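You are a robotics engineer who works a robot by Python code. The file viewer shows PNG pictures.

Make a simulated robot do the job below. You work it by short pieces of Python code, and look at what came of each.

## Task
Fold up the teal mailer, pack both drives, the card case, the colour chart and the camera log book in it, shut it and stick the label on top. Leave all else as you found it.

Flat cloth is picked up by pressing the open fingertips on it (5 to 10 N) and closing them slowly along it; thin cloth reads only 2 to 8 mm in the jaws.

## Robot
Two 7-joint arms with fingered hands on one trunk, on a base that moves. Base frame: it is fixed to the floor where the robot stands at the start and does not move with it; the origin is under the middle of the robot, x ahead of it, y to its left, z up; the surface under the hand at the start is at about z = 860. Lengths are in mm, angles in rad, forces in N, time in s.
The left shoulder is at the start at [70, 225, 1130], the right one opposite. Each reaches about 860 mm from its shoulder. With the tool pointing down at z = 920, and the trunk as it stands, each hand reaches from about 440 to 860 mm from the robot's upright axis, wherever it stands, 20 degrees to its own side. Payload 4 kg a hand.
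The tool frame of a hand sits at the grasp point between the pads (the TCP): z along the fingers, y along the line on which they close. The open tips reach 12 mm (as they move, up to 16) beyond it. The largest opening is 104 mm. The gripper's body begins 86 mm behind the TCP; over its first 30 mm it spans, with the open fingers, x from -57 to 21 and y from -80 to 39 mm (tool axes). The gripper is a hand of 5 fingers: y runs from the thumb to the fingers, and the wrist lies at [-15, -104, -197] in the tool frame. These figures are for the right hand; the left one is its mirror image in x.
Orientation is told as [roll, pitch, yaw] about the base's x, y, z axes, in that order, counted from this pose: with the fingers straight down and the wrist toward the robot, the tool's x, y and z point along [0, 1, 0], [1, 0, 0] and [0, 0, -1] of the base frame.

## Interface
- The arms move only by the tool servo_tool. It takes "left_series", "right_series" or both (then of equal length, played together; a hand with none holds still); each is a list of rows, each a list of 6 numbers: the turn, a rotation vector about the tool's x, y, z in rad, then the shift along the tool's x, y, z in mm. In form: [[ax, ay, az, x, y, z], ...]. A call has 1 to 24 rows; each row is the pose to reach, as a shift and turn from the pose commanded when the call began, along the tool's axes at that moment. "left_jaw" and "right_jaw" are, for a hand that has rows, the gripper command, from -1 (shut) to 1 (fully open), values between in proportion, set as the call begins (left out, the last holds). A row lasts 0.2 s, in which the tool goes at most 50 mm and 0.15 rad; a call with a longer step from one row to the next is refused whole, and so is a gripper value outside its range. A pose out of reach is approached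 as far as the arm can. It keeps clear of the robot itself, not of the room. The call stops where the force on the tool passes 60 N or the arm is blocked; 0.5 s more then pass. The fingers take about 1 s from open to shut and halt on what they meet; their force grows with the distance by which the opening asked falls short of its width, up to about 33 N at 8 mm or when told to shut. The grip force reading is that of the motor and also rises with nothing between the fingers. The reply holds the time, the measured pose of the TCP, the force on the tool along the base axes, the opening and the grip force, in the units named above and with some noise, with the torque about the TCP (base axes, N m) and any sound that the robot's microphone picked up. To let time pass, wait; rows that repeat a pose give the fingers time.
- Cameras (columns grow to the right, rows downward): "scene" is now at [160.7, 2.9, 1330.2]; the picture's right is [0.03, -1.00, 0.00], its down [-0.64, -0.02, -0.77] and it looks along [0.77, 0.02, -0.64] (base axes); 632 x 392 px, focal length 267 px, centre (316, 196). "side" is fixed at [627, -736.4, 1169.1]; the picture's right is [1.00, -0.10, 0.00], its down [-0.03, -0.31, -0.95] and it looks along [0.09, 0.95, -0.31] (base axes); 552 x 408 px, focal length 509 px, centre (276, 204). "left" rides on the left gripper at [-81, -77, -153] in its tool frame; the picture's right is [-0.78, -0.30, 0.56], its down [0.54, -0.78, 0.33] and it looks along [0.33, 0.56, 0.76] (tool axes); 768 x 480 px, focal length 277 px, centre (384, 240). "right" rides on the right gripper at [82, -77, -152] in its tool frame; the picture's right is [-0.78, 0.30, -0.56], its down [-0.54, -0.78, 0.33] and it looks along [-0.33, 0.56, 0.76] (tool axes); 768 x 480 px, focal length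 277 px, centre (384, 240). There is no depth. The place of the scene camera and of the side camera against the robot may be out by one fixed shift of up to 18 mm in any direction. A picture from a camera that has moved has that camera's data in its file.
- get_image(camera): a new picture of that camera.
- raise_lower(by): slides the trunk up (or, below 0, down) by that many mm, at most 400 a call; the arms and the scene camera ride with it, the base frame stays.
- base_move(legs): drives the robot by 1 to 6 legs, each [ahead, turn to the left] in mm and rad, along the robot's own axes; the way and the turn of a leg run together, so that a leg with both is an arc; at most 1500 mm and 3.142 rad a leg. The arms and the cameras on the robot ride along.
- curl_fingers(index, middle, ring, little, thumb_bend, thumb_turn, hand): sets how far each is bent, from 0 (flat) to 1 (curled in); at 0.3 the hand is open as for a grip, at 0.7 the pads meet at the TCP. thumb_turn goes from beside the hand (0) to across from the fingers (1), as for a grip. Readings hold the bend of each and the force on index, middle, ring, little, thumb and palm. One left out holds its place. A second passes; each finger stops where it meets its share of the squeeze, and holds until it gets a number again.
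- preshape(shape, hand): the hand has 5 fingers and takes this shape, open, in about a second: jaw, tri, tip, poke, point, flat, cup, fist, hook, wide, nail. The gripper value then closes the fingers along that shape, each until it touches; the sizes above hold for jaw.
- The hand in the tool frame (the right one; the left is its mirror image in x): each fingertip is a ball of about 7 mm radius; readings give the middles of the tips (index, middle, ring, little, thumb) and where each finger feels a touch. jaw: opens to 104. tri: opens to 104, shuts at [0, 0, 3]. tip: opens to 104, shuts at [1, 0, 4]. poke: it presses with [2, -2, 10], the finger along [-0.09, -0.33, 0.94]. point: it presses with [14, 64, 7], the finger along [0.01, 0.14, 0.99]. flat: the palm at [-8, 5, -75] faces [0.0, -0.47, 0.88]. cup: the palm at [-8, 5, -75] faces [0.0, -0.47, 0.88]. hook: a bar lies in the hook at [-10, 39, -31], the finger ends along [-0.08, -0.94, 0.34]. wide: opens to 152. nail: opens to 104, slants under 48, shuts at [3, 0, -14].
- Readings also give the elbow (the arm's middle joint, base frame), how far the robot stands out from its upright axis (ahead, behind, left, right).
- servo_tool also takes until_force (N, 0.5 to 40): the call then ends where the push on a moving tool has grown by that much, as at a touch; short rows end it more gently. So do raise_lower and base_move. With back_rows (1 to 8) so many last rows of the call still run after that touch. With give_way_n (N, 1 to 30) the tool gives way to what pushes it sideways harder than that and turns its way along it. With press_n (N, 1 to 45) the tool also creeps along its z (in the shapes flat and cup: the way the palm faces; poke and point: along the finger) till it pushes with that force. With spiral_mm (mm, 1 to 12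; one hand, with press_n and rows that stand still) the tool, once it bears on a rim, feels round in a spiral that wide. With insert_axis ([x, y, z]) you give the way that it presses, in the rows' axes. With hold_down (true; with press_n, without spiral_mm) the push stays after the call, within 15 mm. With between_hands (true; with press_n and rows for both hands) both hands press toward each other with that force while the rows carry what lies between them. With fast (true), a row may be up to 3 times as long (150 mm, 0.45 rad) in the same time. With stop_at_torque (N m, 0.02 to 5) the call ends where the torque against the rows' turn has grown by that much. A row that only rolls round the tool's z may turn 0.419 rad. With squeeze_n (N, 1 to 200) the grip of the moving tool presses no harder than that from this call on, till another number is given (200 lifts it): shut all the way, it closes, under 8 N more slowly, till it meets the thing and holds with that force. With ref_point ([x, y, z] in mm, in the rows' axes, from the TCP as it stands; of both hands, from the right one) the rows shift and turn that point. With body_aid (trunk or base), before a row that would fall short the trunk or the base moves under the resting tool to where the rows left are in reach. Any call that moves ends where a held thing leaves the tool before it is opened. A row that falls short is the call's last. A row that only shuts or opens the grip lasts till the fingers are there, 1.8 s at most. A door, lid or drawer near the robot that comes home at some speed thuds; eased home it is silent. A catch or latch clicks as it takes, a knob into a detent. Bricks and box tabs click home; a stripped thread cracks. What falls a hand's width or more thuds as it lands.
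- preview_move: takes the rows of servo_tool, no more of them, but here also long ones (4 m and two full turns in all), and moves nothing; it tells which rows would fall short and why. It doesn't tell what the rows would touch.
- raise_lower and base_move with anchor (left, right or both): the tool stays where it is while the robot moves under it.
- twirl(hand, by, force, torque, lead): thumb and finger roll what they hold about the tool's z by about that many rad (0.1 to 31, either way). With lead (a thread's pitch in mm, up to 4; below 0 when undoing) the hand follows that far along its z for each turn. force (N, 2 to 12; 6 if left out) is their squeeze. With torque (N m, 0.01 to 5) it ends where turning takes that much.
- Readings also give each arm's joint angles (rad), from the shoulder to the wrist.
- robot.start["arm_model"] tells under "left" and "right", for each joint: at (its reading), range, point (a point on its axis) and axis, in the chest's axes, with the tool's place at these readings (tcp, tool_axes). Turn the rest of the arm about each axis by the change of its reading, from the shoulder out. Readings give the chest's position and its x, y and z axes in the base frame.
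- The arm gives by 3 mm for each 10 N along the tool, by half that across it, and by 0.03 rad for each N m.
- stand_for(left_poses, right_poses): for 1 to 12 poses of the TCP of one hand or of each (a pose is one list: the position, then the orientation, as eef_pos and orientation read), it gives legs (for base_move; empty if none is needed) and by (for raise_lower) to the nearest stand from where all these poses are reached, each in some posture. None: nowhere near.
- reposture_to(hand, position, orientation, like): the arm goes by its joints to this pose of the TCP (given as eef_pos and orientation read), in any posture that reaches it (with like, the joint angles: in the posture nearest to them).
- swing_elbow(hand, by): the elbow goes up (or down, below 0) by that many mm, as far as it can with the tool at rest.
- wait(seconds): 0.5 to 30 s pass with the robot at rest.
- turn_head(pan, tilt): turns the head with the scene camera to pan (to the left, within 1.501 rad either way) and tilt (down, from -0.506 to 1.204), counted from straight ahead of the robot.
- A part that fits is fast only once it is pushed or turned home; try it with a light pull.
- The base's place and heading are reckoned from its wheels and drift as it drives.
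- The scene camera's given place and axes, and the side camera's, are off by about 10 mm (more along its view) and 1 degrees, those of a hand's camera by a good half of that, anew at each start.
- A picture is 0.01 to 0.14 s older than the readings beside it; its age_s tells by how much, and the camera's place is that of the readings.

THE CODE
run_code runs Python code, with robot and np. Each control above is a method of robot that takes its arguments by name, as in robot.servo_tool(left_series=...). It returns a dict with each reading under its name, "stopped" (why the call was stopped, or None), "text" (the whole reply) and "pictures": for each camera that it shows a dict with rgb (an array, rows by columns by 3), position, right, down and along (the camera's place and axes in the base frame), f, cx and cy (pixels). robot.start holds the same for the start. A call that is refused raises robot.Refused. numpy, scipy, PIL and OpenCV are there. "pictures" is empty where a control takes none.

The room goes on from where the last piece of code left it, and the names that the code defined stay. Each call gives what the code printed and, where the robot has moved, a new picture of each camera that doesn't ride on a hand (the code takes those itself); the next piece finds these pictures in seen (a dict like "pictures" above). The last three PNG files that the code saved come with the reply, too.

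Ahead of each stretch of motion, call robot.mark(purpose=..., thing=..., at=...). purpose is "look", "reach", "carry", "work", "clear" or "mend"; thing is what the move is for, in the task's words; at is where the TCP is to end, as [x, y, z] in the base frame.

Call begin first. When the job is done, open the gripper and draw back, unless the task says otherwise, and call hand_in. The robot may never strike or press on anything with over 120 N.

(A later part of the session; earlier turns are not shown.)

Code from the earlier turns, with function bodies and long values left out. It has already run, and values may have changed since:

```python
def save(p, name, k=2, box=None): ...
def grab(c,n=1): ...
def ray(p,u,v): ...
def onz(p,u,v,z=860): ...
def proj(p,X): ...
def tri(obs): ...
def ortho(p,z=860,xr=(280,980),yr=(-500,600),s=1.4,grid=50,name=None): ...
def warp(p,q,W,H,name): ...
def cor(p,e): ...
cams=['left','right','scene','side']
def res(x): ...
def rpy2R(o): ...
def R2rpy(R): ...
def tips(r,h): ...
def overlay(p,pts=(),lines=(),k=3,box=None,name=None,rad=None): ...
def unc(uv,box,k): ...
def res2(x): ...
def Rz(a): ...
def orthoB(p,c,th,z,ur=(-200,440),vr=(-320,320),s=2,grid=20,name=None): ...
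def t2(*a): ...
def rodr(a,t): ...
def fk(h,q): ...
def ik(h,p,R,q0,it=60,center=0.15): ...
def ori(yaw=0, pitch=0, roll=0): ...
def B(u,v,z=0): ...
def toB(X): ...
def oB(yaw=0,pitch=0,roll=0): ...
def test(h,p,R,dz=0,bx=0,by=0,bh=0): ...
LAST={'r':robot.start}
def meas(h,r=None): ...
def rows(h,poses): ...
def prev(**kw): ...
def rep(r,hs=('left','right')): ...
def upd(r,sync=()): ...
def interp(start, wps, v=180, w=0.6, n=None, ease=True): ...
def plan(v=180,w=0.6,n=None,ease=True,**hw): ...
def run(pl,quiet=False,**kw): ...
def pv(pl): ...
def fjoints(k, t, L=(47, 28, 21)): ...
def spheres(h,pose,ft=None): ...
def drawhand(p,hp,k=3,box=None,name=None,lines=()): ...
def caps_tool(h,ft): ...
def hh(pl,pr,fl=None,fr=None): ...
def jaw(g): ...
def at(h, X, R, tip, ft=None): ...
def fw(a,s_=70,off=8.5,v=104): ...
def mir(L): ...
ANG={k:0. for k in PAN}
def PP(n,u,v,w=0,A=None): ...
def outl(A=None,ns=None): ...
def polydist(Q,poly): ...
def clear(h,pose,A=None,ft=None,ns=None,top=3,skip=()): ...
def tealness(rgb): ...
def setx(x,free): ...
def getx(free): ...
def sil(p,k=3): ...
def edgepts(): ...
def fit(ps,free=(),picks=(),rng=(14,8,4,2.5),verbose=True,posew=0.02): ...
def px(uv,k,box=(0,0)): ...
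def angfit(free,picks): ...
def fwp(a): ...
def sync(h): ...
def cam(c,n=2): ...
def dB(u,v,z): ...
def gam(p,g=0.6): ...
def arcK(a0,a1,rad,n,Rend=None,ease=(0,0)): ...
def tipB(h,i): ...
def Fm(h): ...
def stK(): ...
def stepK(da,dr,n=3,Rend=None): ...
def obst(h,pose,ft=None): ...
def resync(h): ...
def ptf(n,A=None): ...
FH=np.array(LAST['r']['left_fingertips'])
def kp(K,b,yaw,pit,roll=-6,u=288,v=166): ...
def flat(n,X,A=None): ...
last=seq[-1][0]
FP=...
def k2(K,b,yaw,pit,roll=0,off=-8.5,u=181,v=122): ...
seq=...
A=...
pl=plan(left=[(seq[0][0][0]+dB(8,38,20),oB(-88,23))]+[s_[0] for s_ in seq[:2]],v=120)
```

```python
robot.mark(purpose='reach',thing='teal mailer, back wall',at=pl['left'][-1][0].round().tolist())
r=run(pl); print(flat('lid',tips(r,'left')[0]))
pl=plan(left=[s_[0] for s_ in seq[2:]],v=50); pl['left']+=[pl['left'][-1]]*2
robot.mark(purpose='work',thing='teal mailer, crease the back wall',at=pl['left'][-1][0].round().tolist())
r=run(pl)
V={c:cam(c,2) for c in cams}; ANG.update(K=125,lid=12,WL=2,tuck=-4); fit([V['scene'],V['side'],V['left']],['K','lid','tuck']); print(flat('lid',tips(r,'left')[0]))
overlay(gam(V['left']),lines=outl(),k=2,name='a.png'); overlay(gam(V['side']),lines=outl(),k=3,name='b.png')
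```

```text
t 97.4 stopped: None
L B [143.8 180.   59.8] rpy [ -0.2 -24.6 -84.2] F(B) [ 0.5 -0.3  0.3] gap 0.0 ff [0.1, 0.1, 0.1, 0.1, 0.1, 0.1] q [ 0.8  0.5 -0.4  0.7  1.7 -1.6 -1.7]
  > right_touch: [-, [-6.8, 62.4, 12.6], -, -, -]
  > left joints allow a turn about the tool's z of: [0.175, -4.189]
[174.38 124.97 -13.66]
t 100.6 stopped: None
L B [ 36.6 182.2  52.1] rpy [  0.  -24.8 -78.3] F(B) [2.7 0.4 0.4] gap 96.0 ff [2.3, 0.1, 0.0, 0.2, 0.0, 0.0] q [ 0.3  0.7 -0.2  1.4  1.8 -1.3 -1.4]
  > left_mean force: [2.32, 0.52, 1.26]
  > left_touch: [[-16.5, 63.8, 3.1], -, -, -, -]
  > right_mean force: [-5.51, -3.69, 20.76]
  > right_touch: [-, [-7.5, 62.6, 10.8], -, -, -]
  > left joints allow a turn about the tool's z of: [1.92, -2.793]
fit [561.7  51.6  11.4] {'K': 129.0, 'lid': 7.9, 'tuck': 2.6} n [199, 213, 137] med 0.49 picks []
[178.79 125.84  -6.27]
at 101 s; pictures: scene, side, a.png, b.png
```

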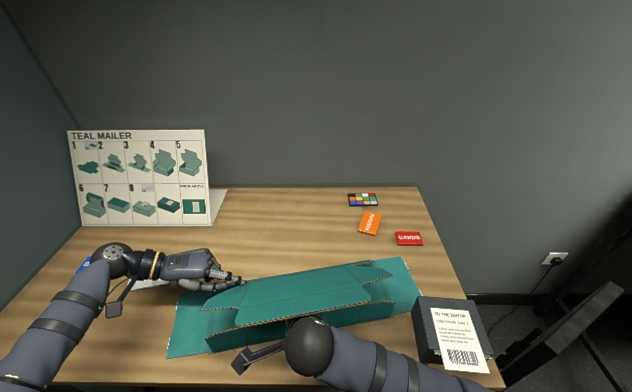

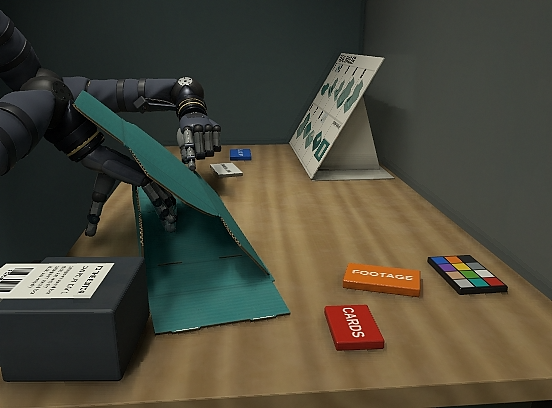

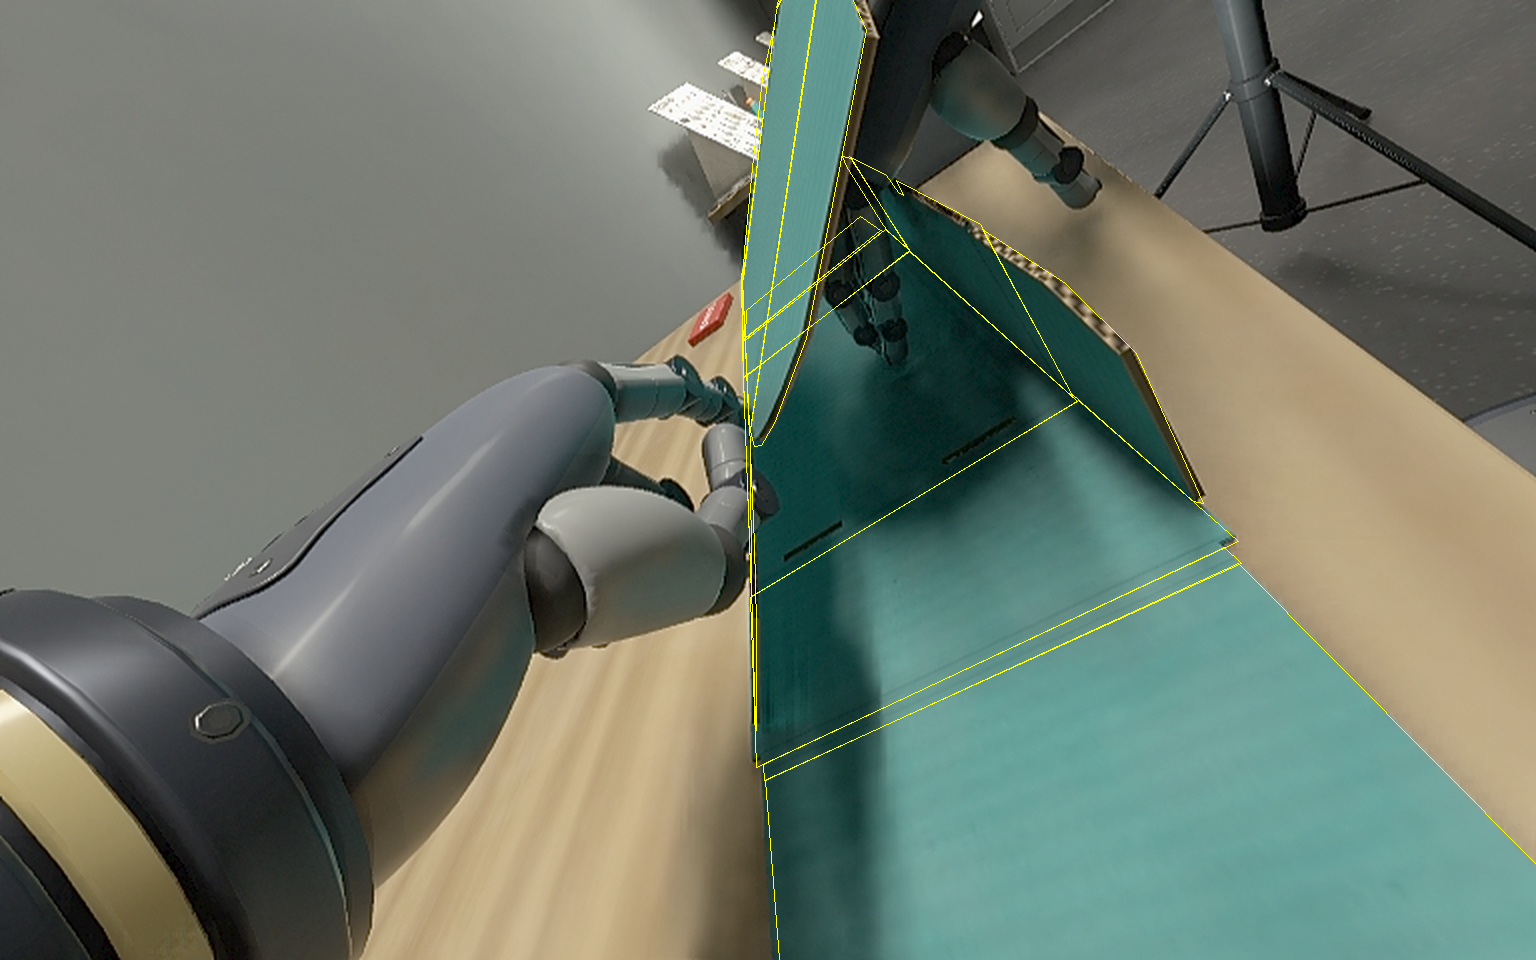

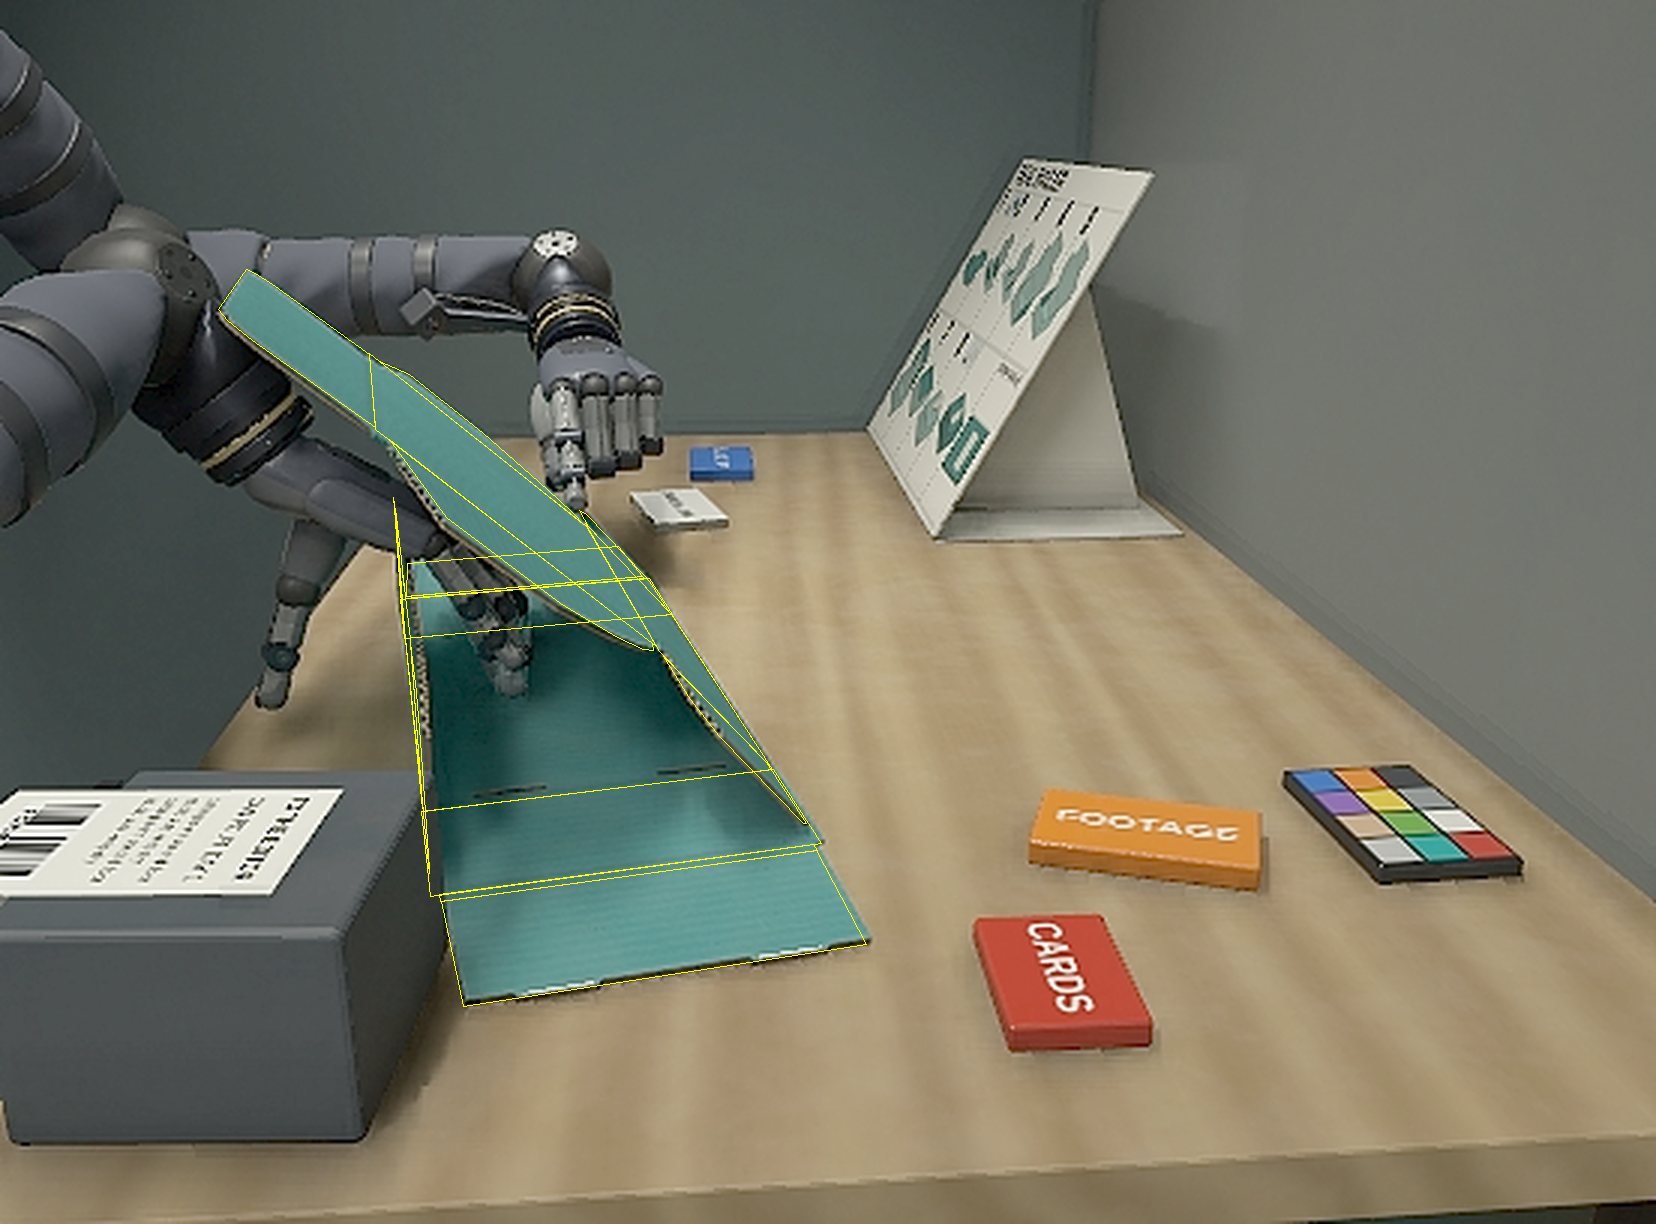

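```python
A={**ANG,'K':85,'lid':7,'WL':0,'tuck':0}
def ep(n,phi,yaw,pit,z=29,r_=62,off=-8.5,A0=None,h='left',ft=None,roll=0):
    A={**(A0 or ANG),n:phi}; sg=1 if n[-1]=='L' else -1; su=1 if n[1]=='K' else -1
    return at(h,PP(n,su*(82+z),sg*(123.5+r_),off,A),oB(yaw,pit,roll),0,FP if ft is None else ft),A
wp=[k2(112,10,-90,25)[0],k2(96,8,-91,25)[0],k2(82,6,-93,24,off=-11)[0],(k2(82,6,-93,22,off=-16,v=160)[0][0]+[0,0,-22],oB(-95,20)),ep('eKL',0,-98,15,off=-16,A0=A)[0]]
pl=plan(left=wp,v=100); print([clear('left',q,A,FP,top=1)[0] for q in pl['left']][5:])
if pv(pl):
    robot.mark(purpose='reach',thing='teal mailer, left back ear',at=pl['left'][-1][0].round().tolist())
    r=run(pl); FP=np.array(r['left_fingertips']); print(FP)
    V={c:cam(c,2) for c in cams}; ANG.update(A); fit([V['scene'],V['side'],V['right']],['K','lid','tuck'])
    overlay(gam(V['left']),lines=outl(),k=2,name='a.png'); overlay(gam(V['side']),lines=outl(),k=3,name='b.png')
    for phi,yaw in ((0,-98),(30,-95),(60,-88),(90,-80),(115,-72),(140,-65)):
        ps,A=ep('eKL',phi,yaw,15); print(phi,toB(ps[0]).round(),clear('left',ps,A,FP,top=4,skip=['ix3']),hh(ps,meas('right'),FP))
```

```text
[(9, 'WL', 'ix3'), (11, 'eKL', 'ix3'), (11, 'eKL', 'ix3'), (8, 'eKL', 'ix2'), (7, 'eKL', 'ix2'), (5, 'eKL', 'ix2')]
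every row is in reach
t 103.3 stopped: None
L B [123.1 248.9   7.1] rpy [ -0.1 -15.2 -86.4] F(B) [-0.3 -0.1 -0.3] gap 0.0 ff [0.1, 0.0, 0.0, 0.1, 0.0, 0.0] q [ 0.8  0.6 -0.4  0.6  1.6 -1.6 -1.8]
  > right_touch: [-, [-6.3, 62.8, 11.0], -, -, -]
  > left joints allow a turn about the tool's z of: [0.175, -4.363]
[[-14.2  62.9   0. ]
 [  9.7  -6.9 -58.1]
 [ 25.   -9.  -63.4]
 [ 36.8 -10.3 -67.2]
 [-17.7  31.7 -27.3]]
fit [561.9  52.   11.4] {'K': 86.1, 'lid': 8.0, 'tuck': -2.2} n [211, 152, 66] med 0.4 picks []
0 [115. 244.  13.] [(-2, 'eKL', 'ix2'), (38, 'table', 'th2'), (41, 'IL', 'th3'), (41, 'PL', 'th3')] (188, 'ix3', 'ix2')
30 [ 80. 241.  15.] [(-1, 'eKL', 'ix2'), (38, 'IL', 'th2'), (40, 'PL', 'th3'), (40, 'table', 'th2')] (167, 'ix2', 'ix1')
60 [ 47. 223.  17.] [(0, 'eKL', 'ix2'), (39, 'IL', 'th2'), (40, 'PL', 'th2'), (41, 'SL', 'th2')] (137, 'ix2', 'ix1')
90 [ 26. 194.  18.] [(0, 'eKL', 'ix2'), (33, 'WL', 'palm'), (40, 'SL', 'th2'), (42, 'table', 'th2')] (105, 'ix2', 'ix1')
115 [ 19. 167.  18.] [(1, 'eKL', 'ix2'), (24, 'WL', 'palm'), (40, 'SL', 'th2'), (42, 'table', 'th2')] (83, 'ix3', 'ix2')
140 [ 25. 143.  17.] [(1, 'eKL', 'ix2'), (13, 'WL', 'palm'), (25, 'K', 'rg1'), (36, 'lid', 'rg1')] (75, 'ix3', 'ix2')
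at 103 s; pictures: scene, side, a.png, b.png
```

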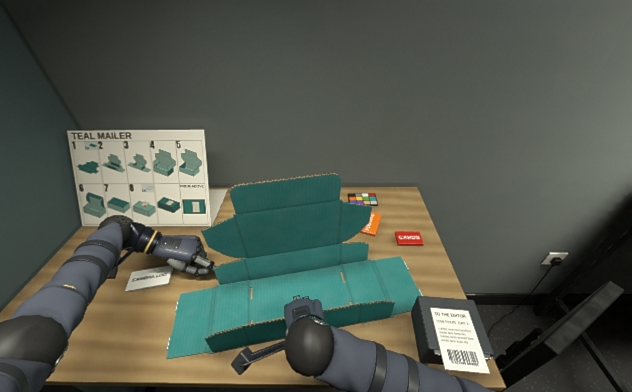

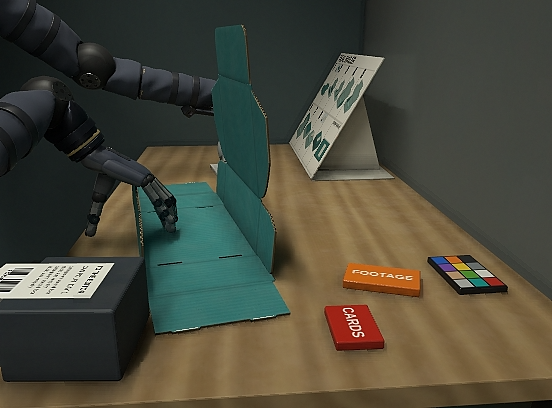

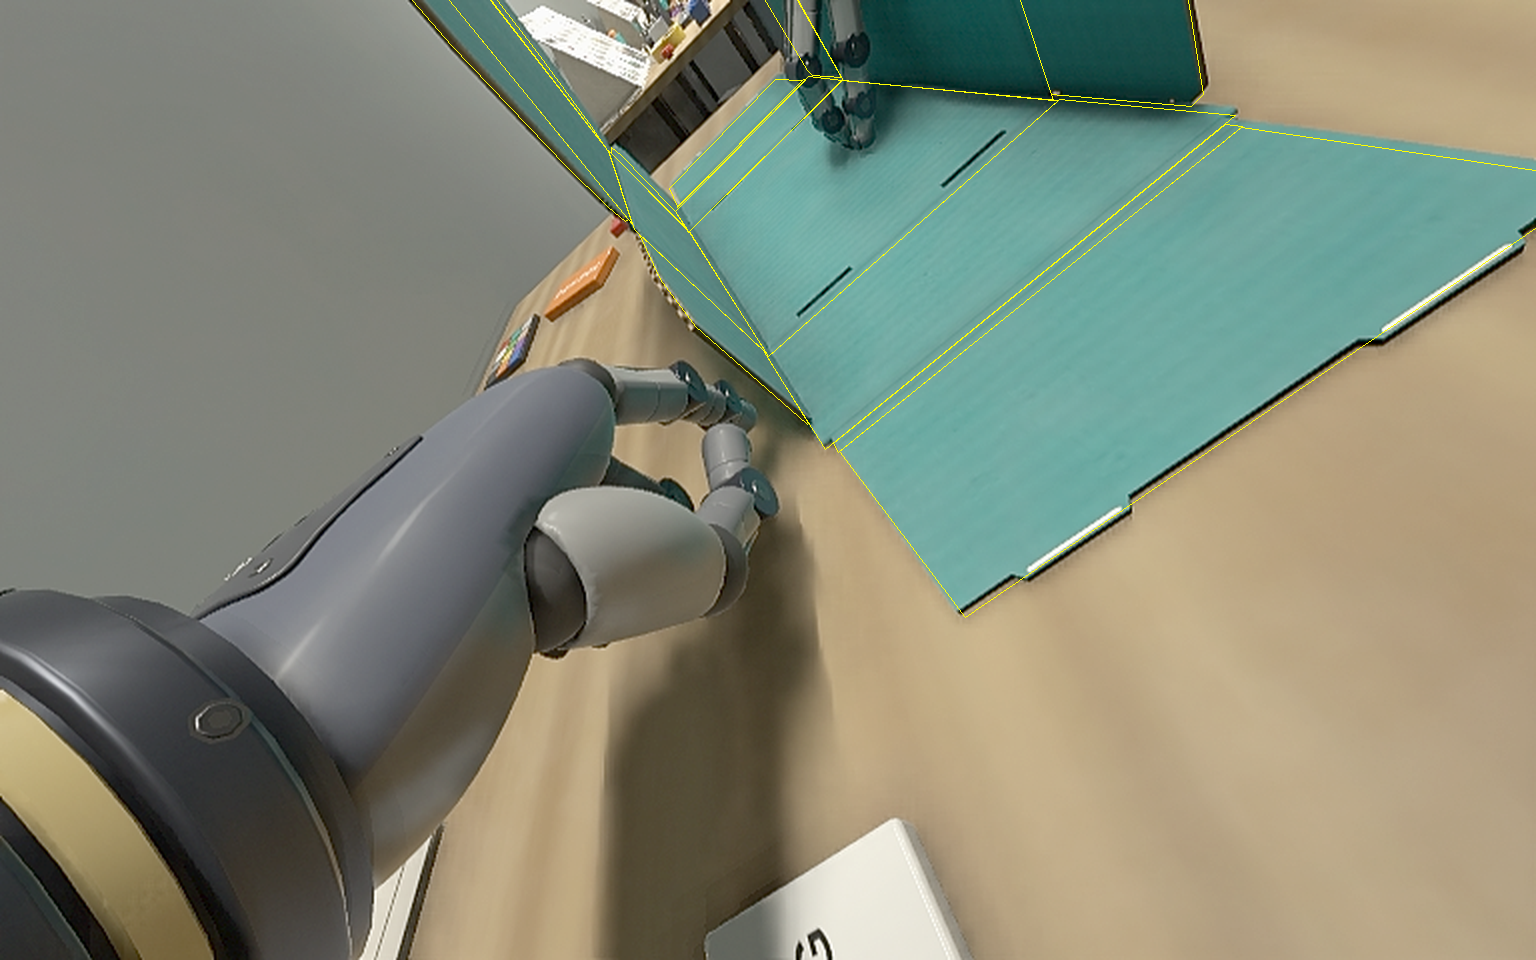

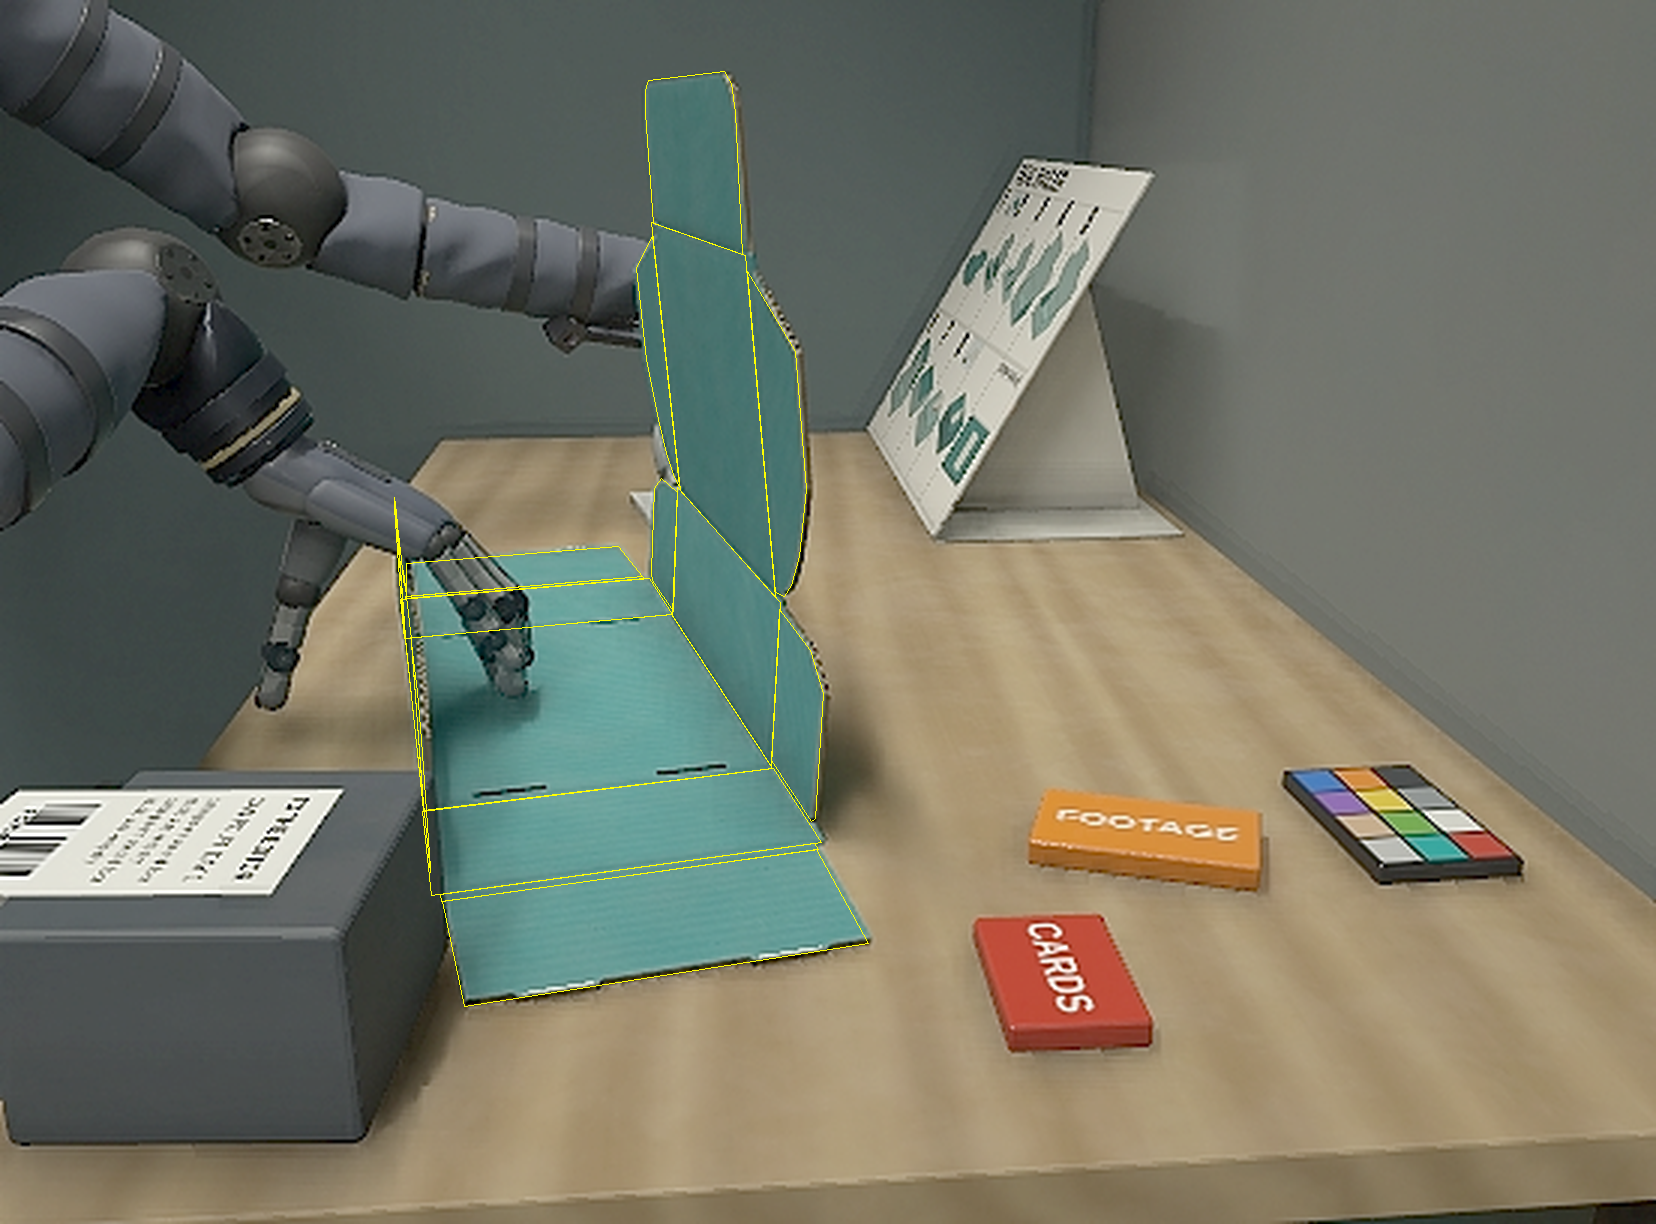

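```python
wp=[ep('eKL',phi,yaw,15,r_=61)[0] for phi,yaw in ((10,-97),(30,-95),(60,-88),(90,-79),(115,-70),(142,-62))]
pl=plan(left=wp,v=75); pl['left']+=[pl['left'][-1]]*2
if pv(pl):
    robot.mark(purpose='work',thing='teal mailer, fold the left back ear in',at=pl['left'][-1][0].round().tolist())
    r=run(pl)
    V={c:cam(c,2) for c in cams}; ANG['eKL']=138; fit([V['scene'],V['side'],V['right']],['K','lid']); print(flat('eKL',tips(r,'left')[0]))
    overlay(gam(V['left']),lines=outl(),k=2,name='a.png'); overlay(gam(V['right']),lines=outl(),k=2,name='b.png')
```

```text
every row is in reach
t 106.6 stopped: None
L B [ 22.5 143.8  15.2] rpy [  0.1 -15.  -50.8] F(B) [-0.1  1.4  0.9] gap 96.0 ff [1.5, 0.0, 0.1, 0.0, 0.1, 0.1] q [ 0.1  0.7 -0.3  1.8  1.2 -0.9 -0.7]
  > left_mean force: [-1.27, 1.14, 0.3]
  > left_touch: [[-9.9, 67.9, 5.6], -, -, -, -]
  > right_mean force: [-4.45, -3.23, 20.2]
  > right_touch: [-, [-6.8, 62.1, 10.7], -, -, -]
  > left joints allow a turn about the tool's z of: [2.967, -1.571]
fit [562.1  51.2  11.4] {'K': 84.1, 'lid': 8.2} n [186, 138, 71] med 0.42 picks []
[107.55 183.48  -8.98]
at 107 s; pictures: scene, side, a.png, b.png
```

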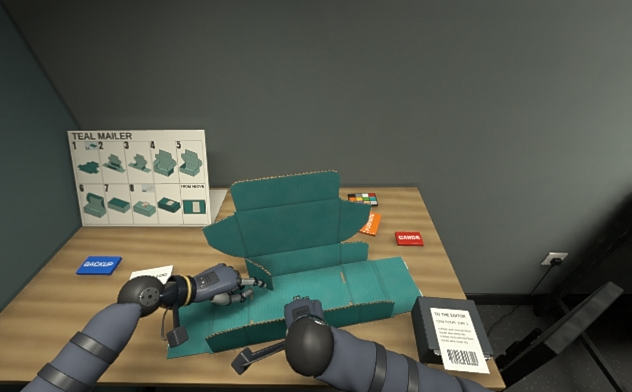

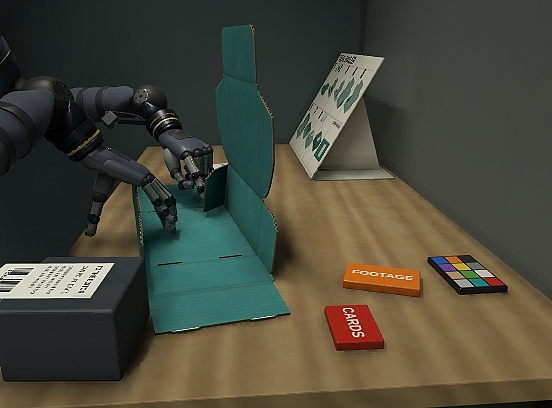

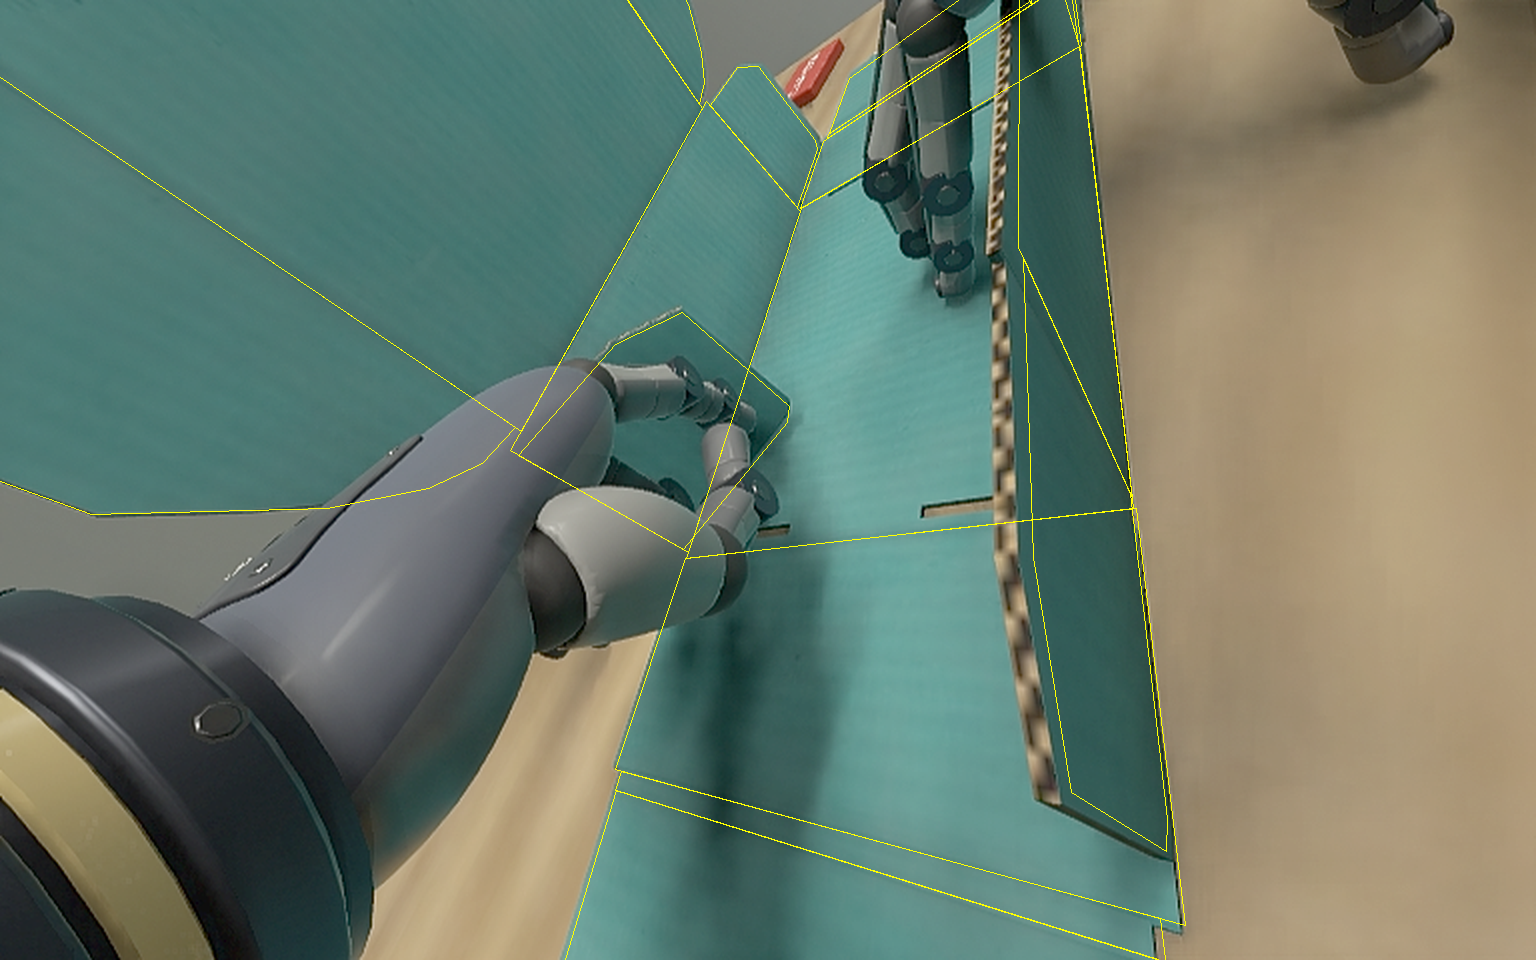

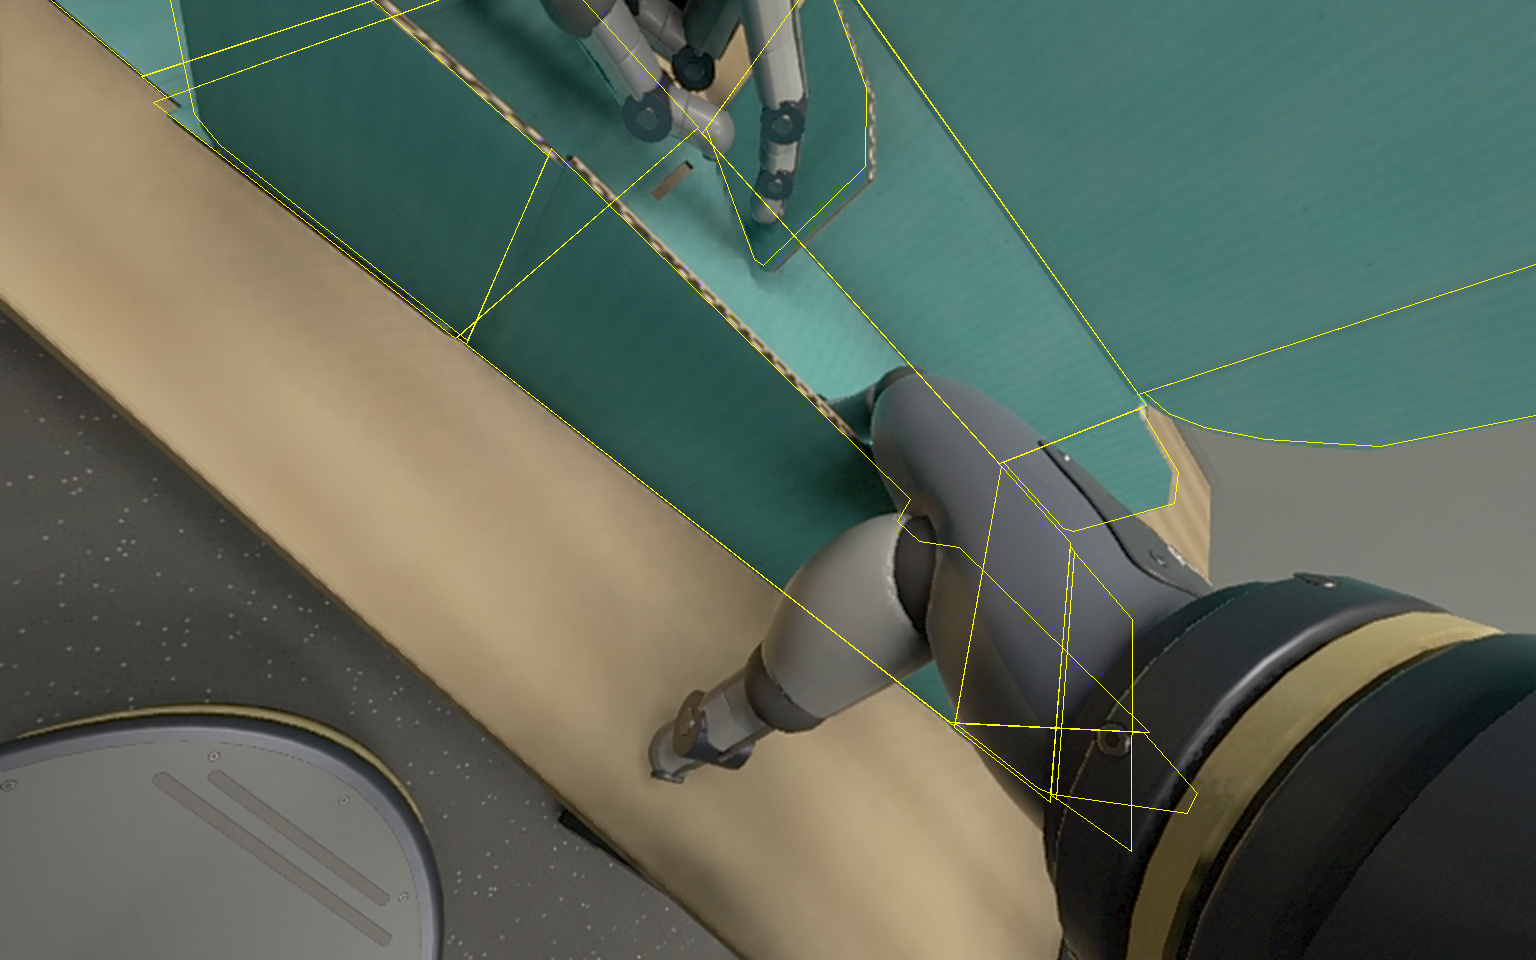

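```python
ANG.update(eKL=93,K=86,F=92.5)
wp=[ep('eKL',115,-68,15)[0],ep('eKL',88,-72,15,off=-10)[0],at('left',B(-20,190,34),oB(-74,15),0,FP),at('left',B(-70,218,32),oB(-74,15),0,FP),at('left',B(-97,211,28),oB(-72,15),0,FP),ep('eFL',0,-72,15,z=25,off=-14)[0]]
pl=plan(left=wp,v=130); print([clear('left',q,None,FP,top=1)[0] for q in pl['left']][2:])
seq=[ep('eFL',phi,yaw,15,z=25,r_=61) for phi,yaw in ((8,-72),(30,-72),(60,-74),(90,-76),(115,-80),(142,-84))]
for ps,A in seq: print(A['eFL'],toB(ps[0]).round(),clear('left',ps,A,FP,top=3,skip=['ix3']),hh(ps,meas('right'),FP))
pv(pl)
```

```text
[(-4, 'eKL', 'ix3'), (20, 'eKL', 'ix3'), (25, 'SL', 'ix3'), (24, 'SL', 'ix3'), (19, 'eFL', 'ix2'), (10, 'eFL', 'ix3'), (11, 'eFL', 'ix3'), (8, 'eFL', 'ix2'), (5, 'eFL', 'ix2')]
8 [-86. 247.  10.] [(-1, 'eFL', 'ix2'), (34, 'table', 'th2'), (36, 'IL', 'md2')] (138, 'ix1', 'cam')
30 [-63. 243.   9.] [(0, 'eFL', 'ix2'), (31, 'IL', 'th2'), (33, 'table', 'th2')] (138, 'ix2', 'ix1')
60 [-35. 224.   8.] [(0, 'eFL', 'ix2'), (30, 'IL', 'th2'), (30, 'PL', 'th2')] (118, 'ix2', 'ix1')
90 [-21. 194.   7.] [(0, 'eFL', 'ix2'), (22, 'eKL', 'ix2'), (30, 'SL', 'th2')] (91, 'ix2', 'ix1')
115 [-19. 168.   7.] [(0, 'eFL', 'ix2'), (22, 'eKL', 'ix1'), (30, 'SL', 'th2')] (64, 'ix2', 'ix1')
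142 [-29. 143.   8.] [(0, 'eFL', 'ix2'), (6, 'eKL', 'rg1'), (28, 'F', 'th3')] (39, 'ix2', 'ix1')
every row is in reach
at 107 s; pictures: scene, side
```

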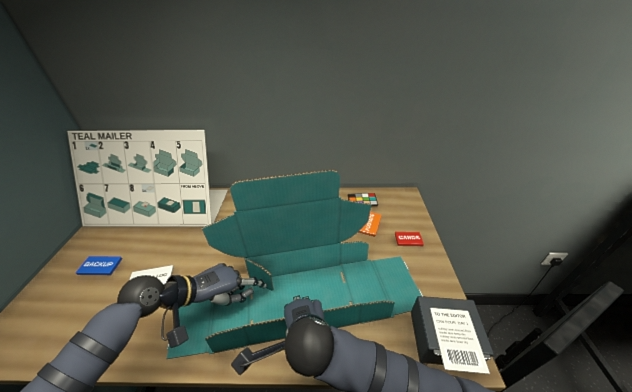

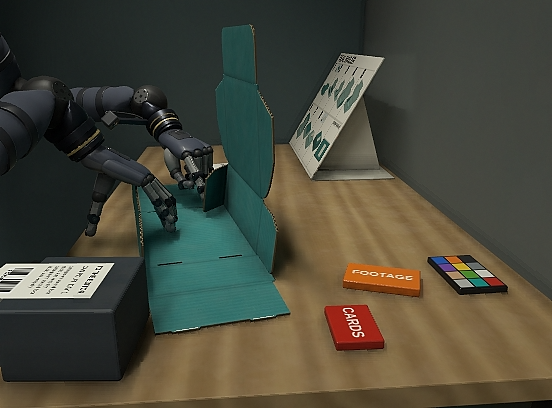

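```python
robot.mark(purpose='reach',thing='teal mailer, left front ear',at=pl['left'][-1][0].round().tolist())
r=run(pl,quiet=True); print(flat('eFL',tips(r,'left')[0]),r['stopped'])
seq=[ep('eFL',phi,yaw,15,z=25,r_=61) for phi,yaw in ((8,-72),(30,-72),(60,-74),(90,-75),(115,-76),(143,-78))]
pl=plan(left=[s_[0] for s_ in seq],v=70); pl['left']+=[pl['left'][-1]]*2
if pv(pl):
    robot.mark(purpose='work',thing='teal mailer, fold the left front ear in',at=pl['left'][-1][0].round().tolist())
    r=run(pl)
    V={c:cam(c,2) for c in cams}; ANG['eFL']=140; fit([V['scene'],V['side'],V['right']],['K','lid']); print(flat('eFL',tips(r,'left')[0]))
    overlay(gam(V['left']),lines=outl(),k=2,name='a.png'); overlay(gam(V['right']),lines=outl(),k=2,name='b.png')
```

```text
[-105.79  186.36  -16.06] None
every row is in reach
t 112.5 stopped: None
L B [-37.5 143.4   6.8] rpy [  0.1 -14.7 -66.5] F(B) [ 0.4  1.9 -0.8] gap 96.0 ff [1.1, 0.0, 0.1, 0.0, 0.0, 0.0] q [ 0.   0.7 -0.3  1.8  1.4 -1.  -1. ]
  > left_mean force: [0.64, 1.21, 0.32]
  > left_touch: [[-18.4, 67.6, 4.4], -, -, -, -]
  > right_mean force: [-4.16, -3.32, 20.56]
  > right_touch: [-, [-6.4, 62.5, 11.8], -, -, -]
  > left joints allow a turn about the tool's z of: [2.967, -1.745]
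fit [562.5  51.9  11.4] {'K': 84.0, 'lid': 7.7} n [186, 154, 67] med 0.56 picks []
[-105.61  182.99   -5.44]
at 113 s; pictures: scene, side, a.png, b.png
```

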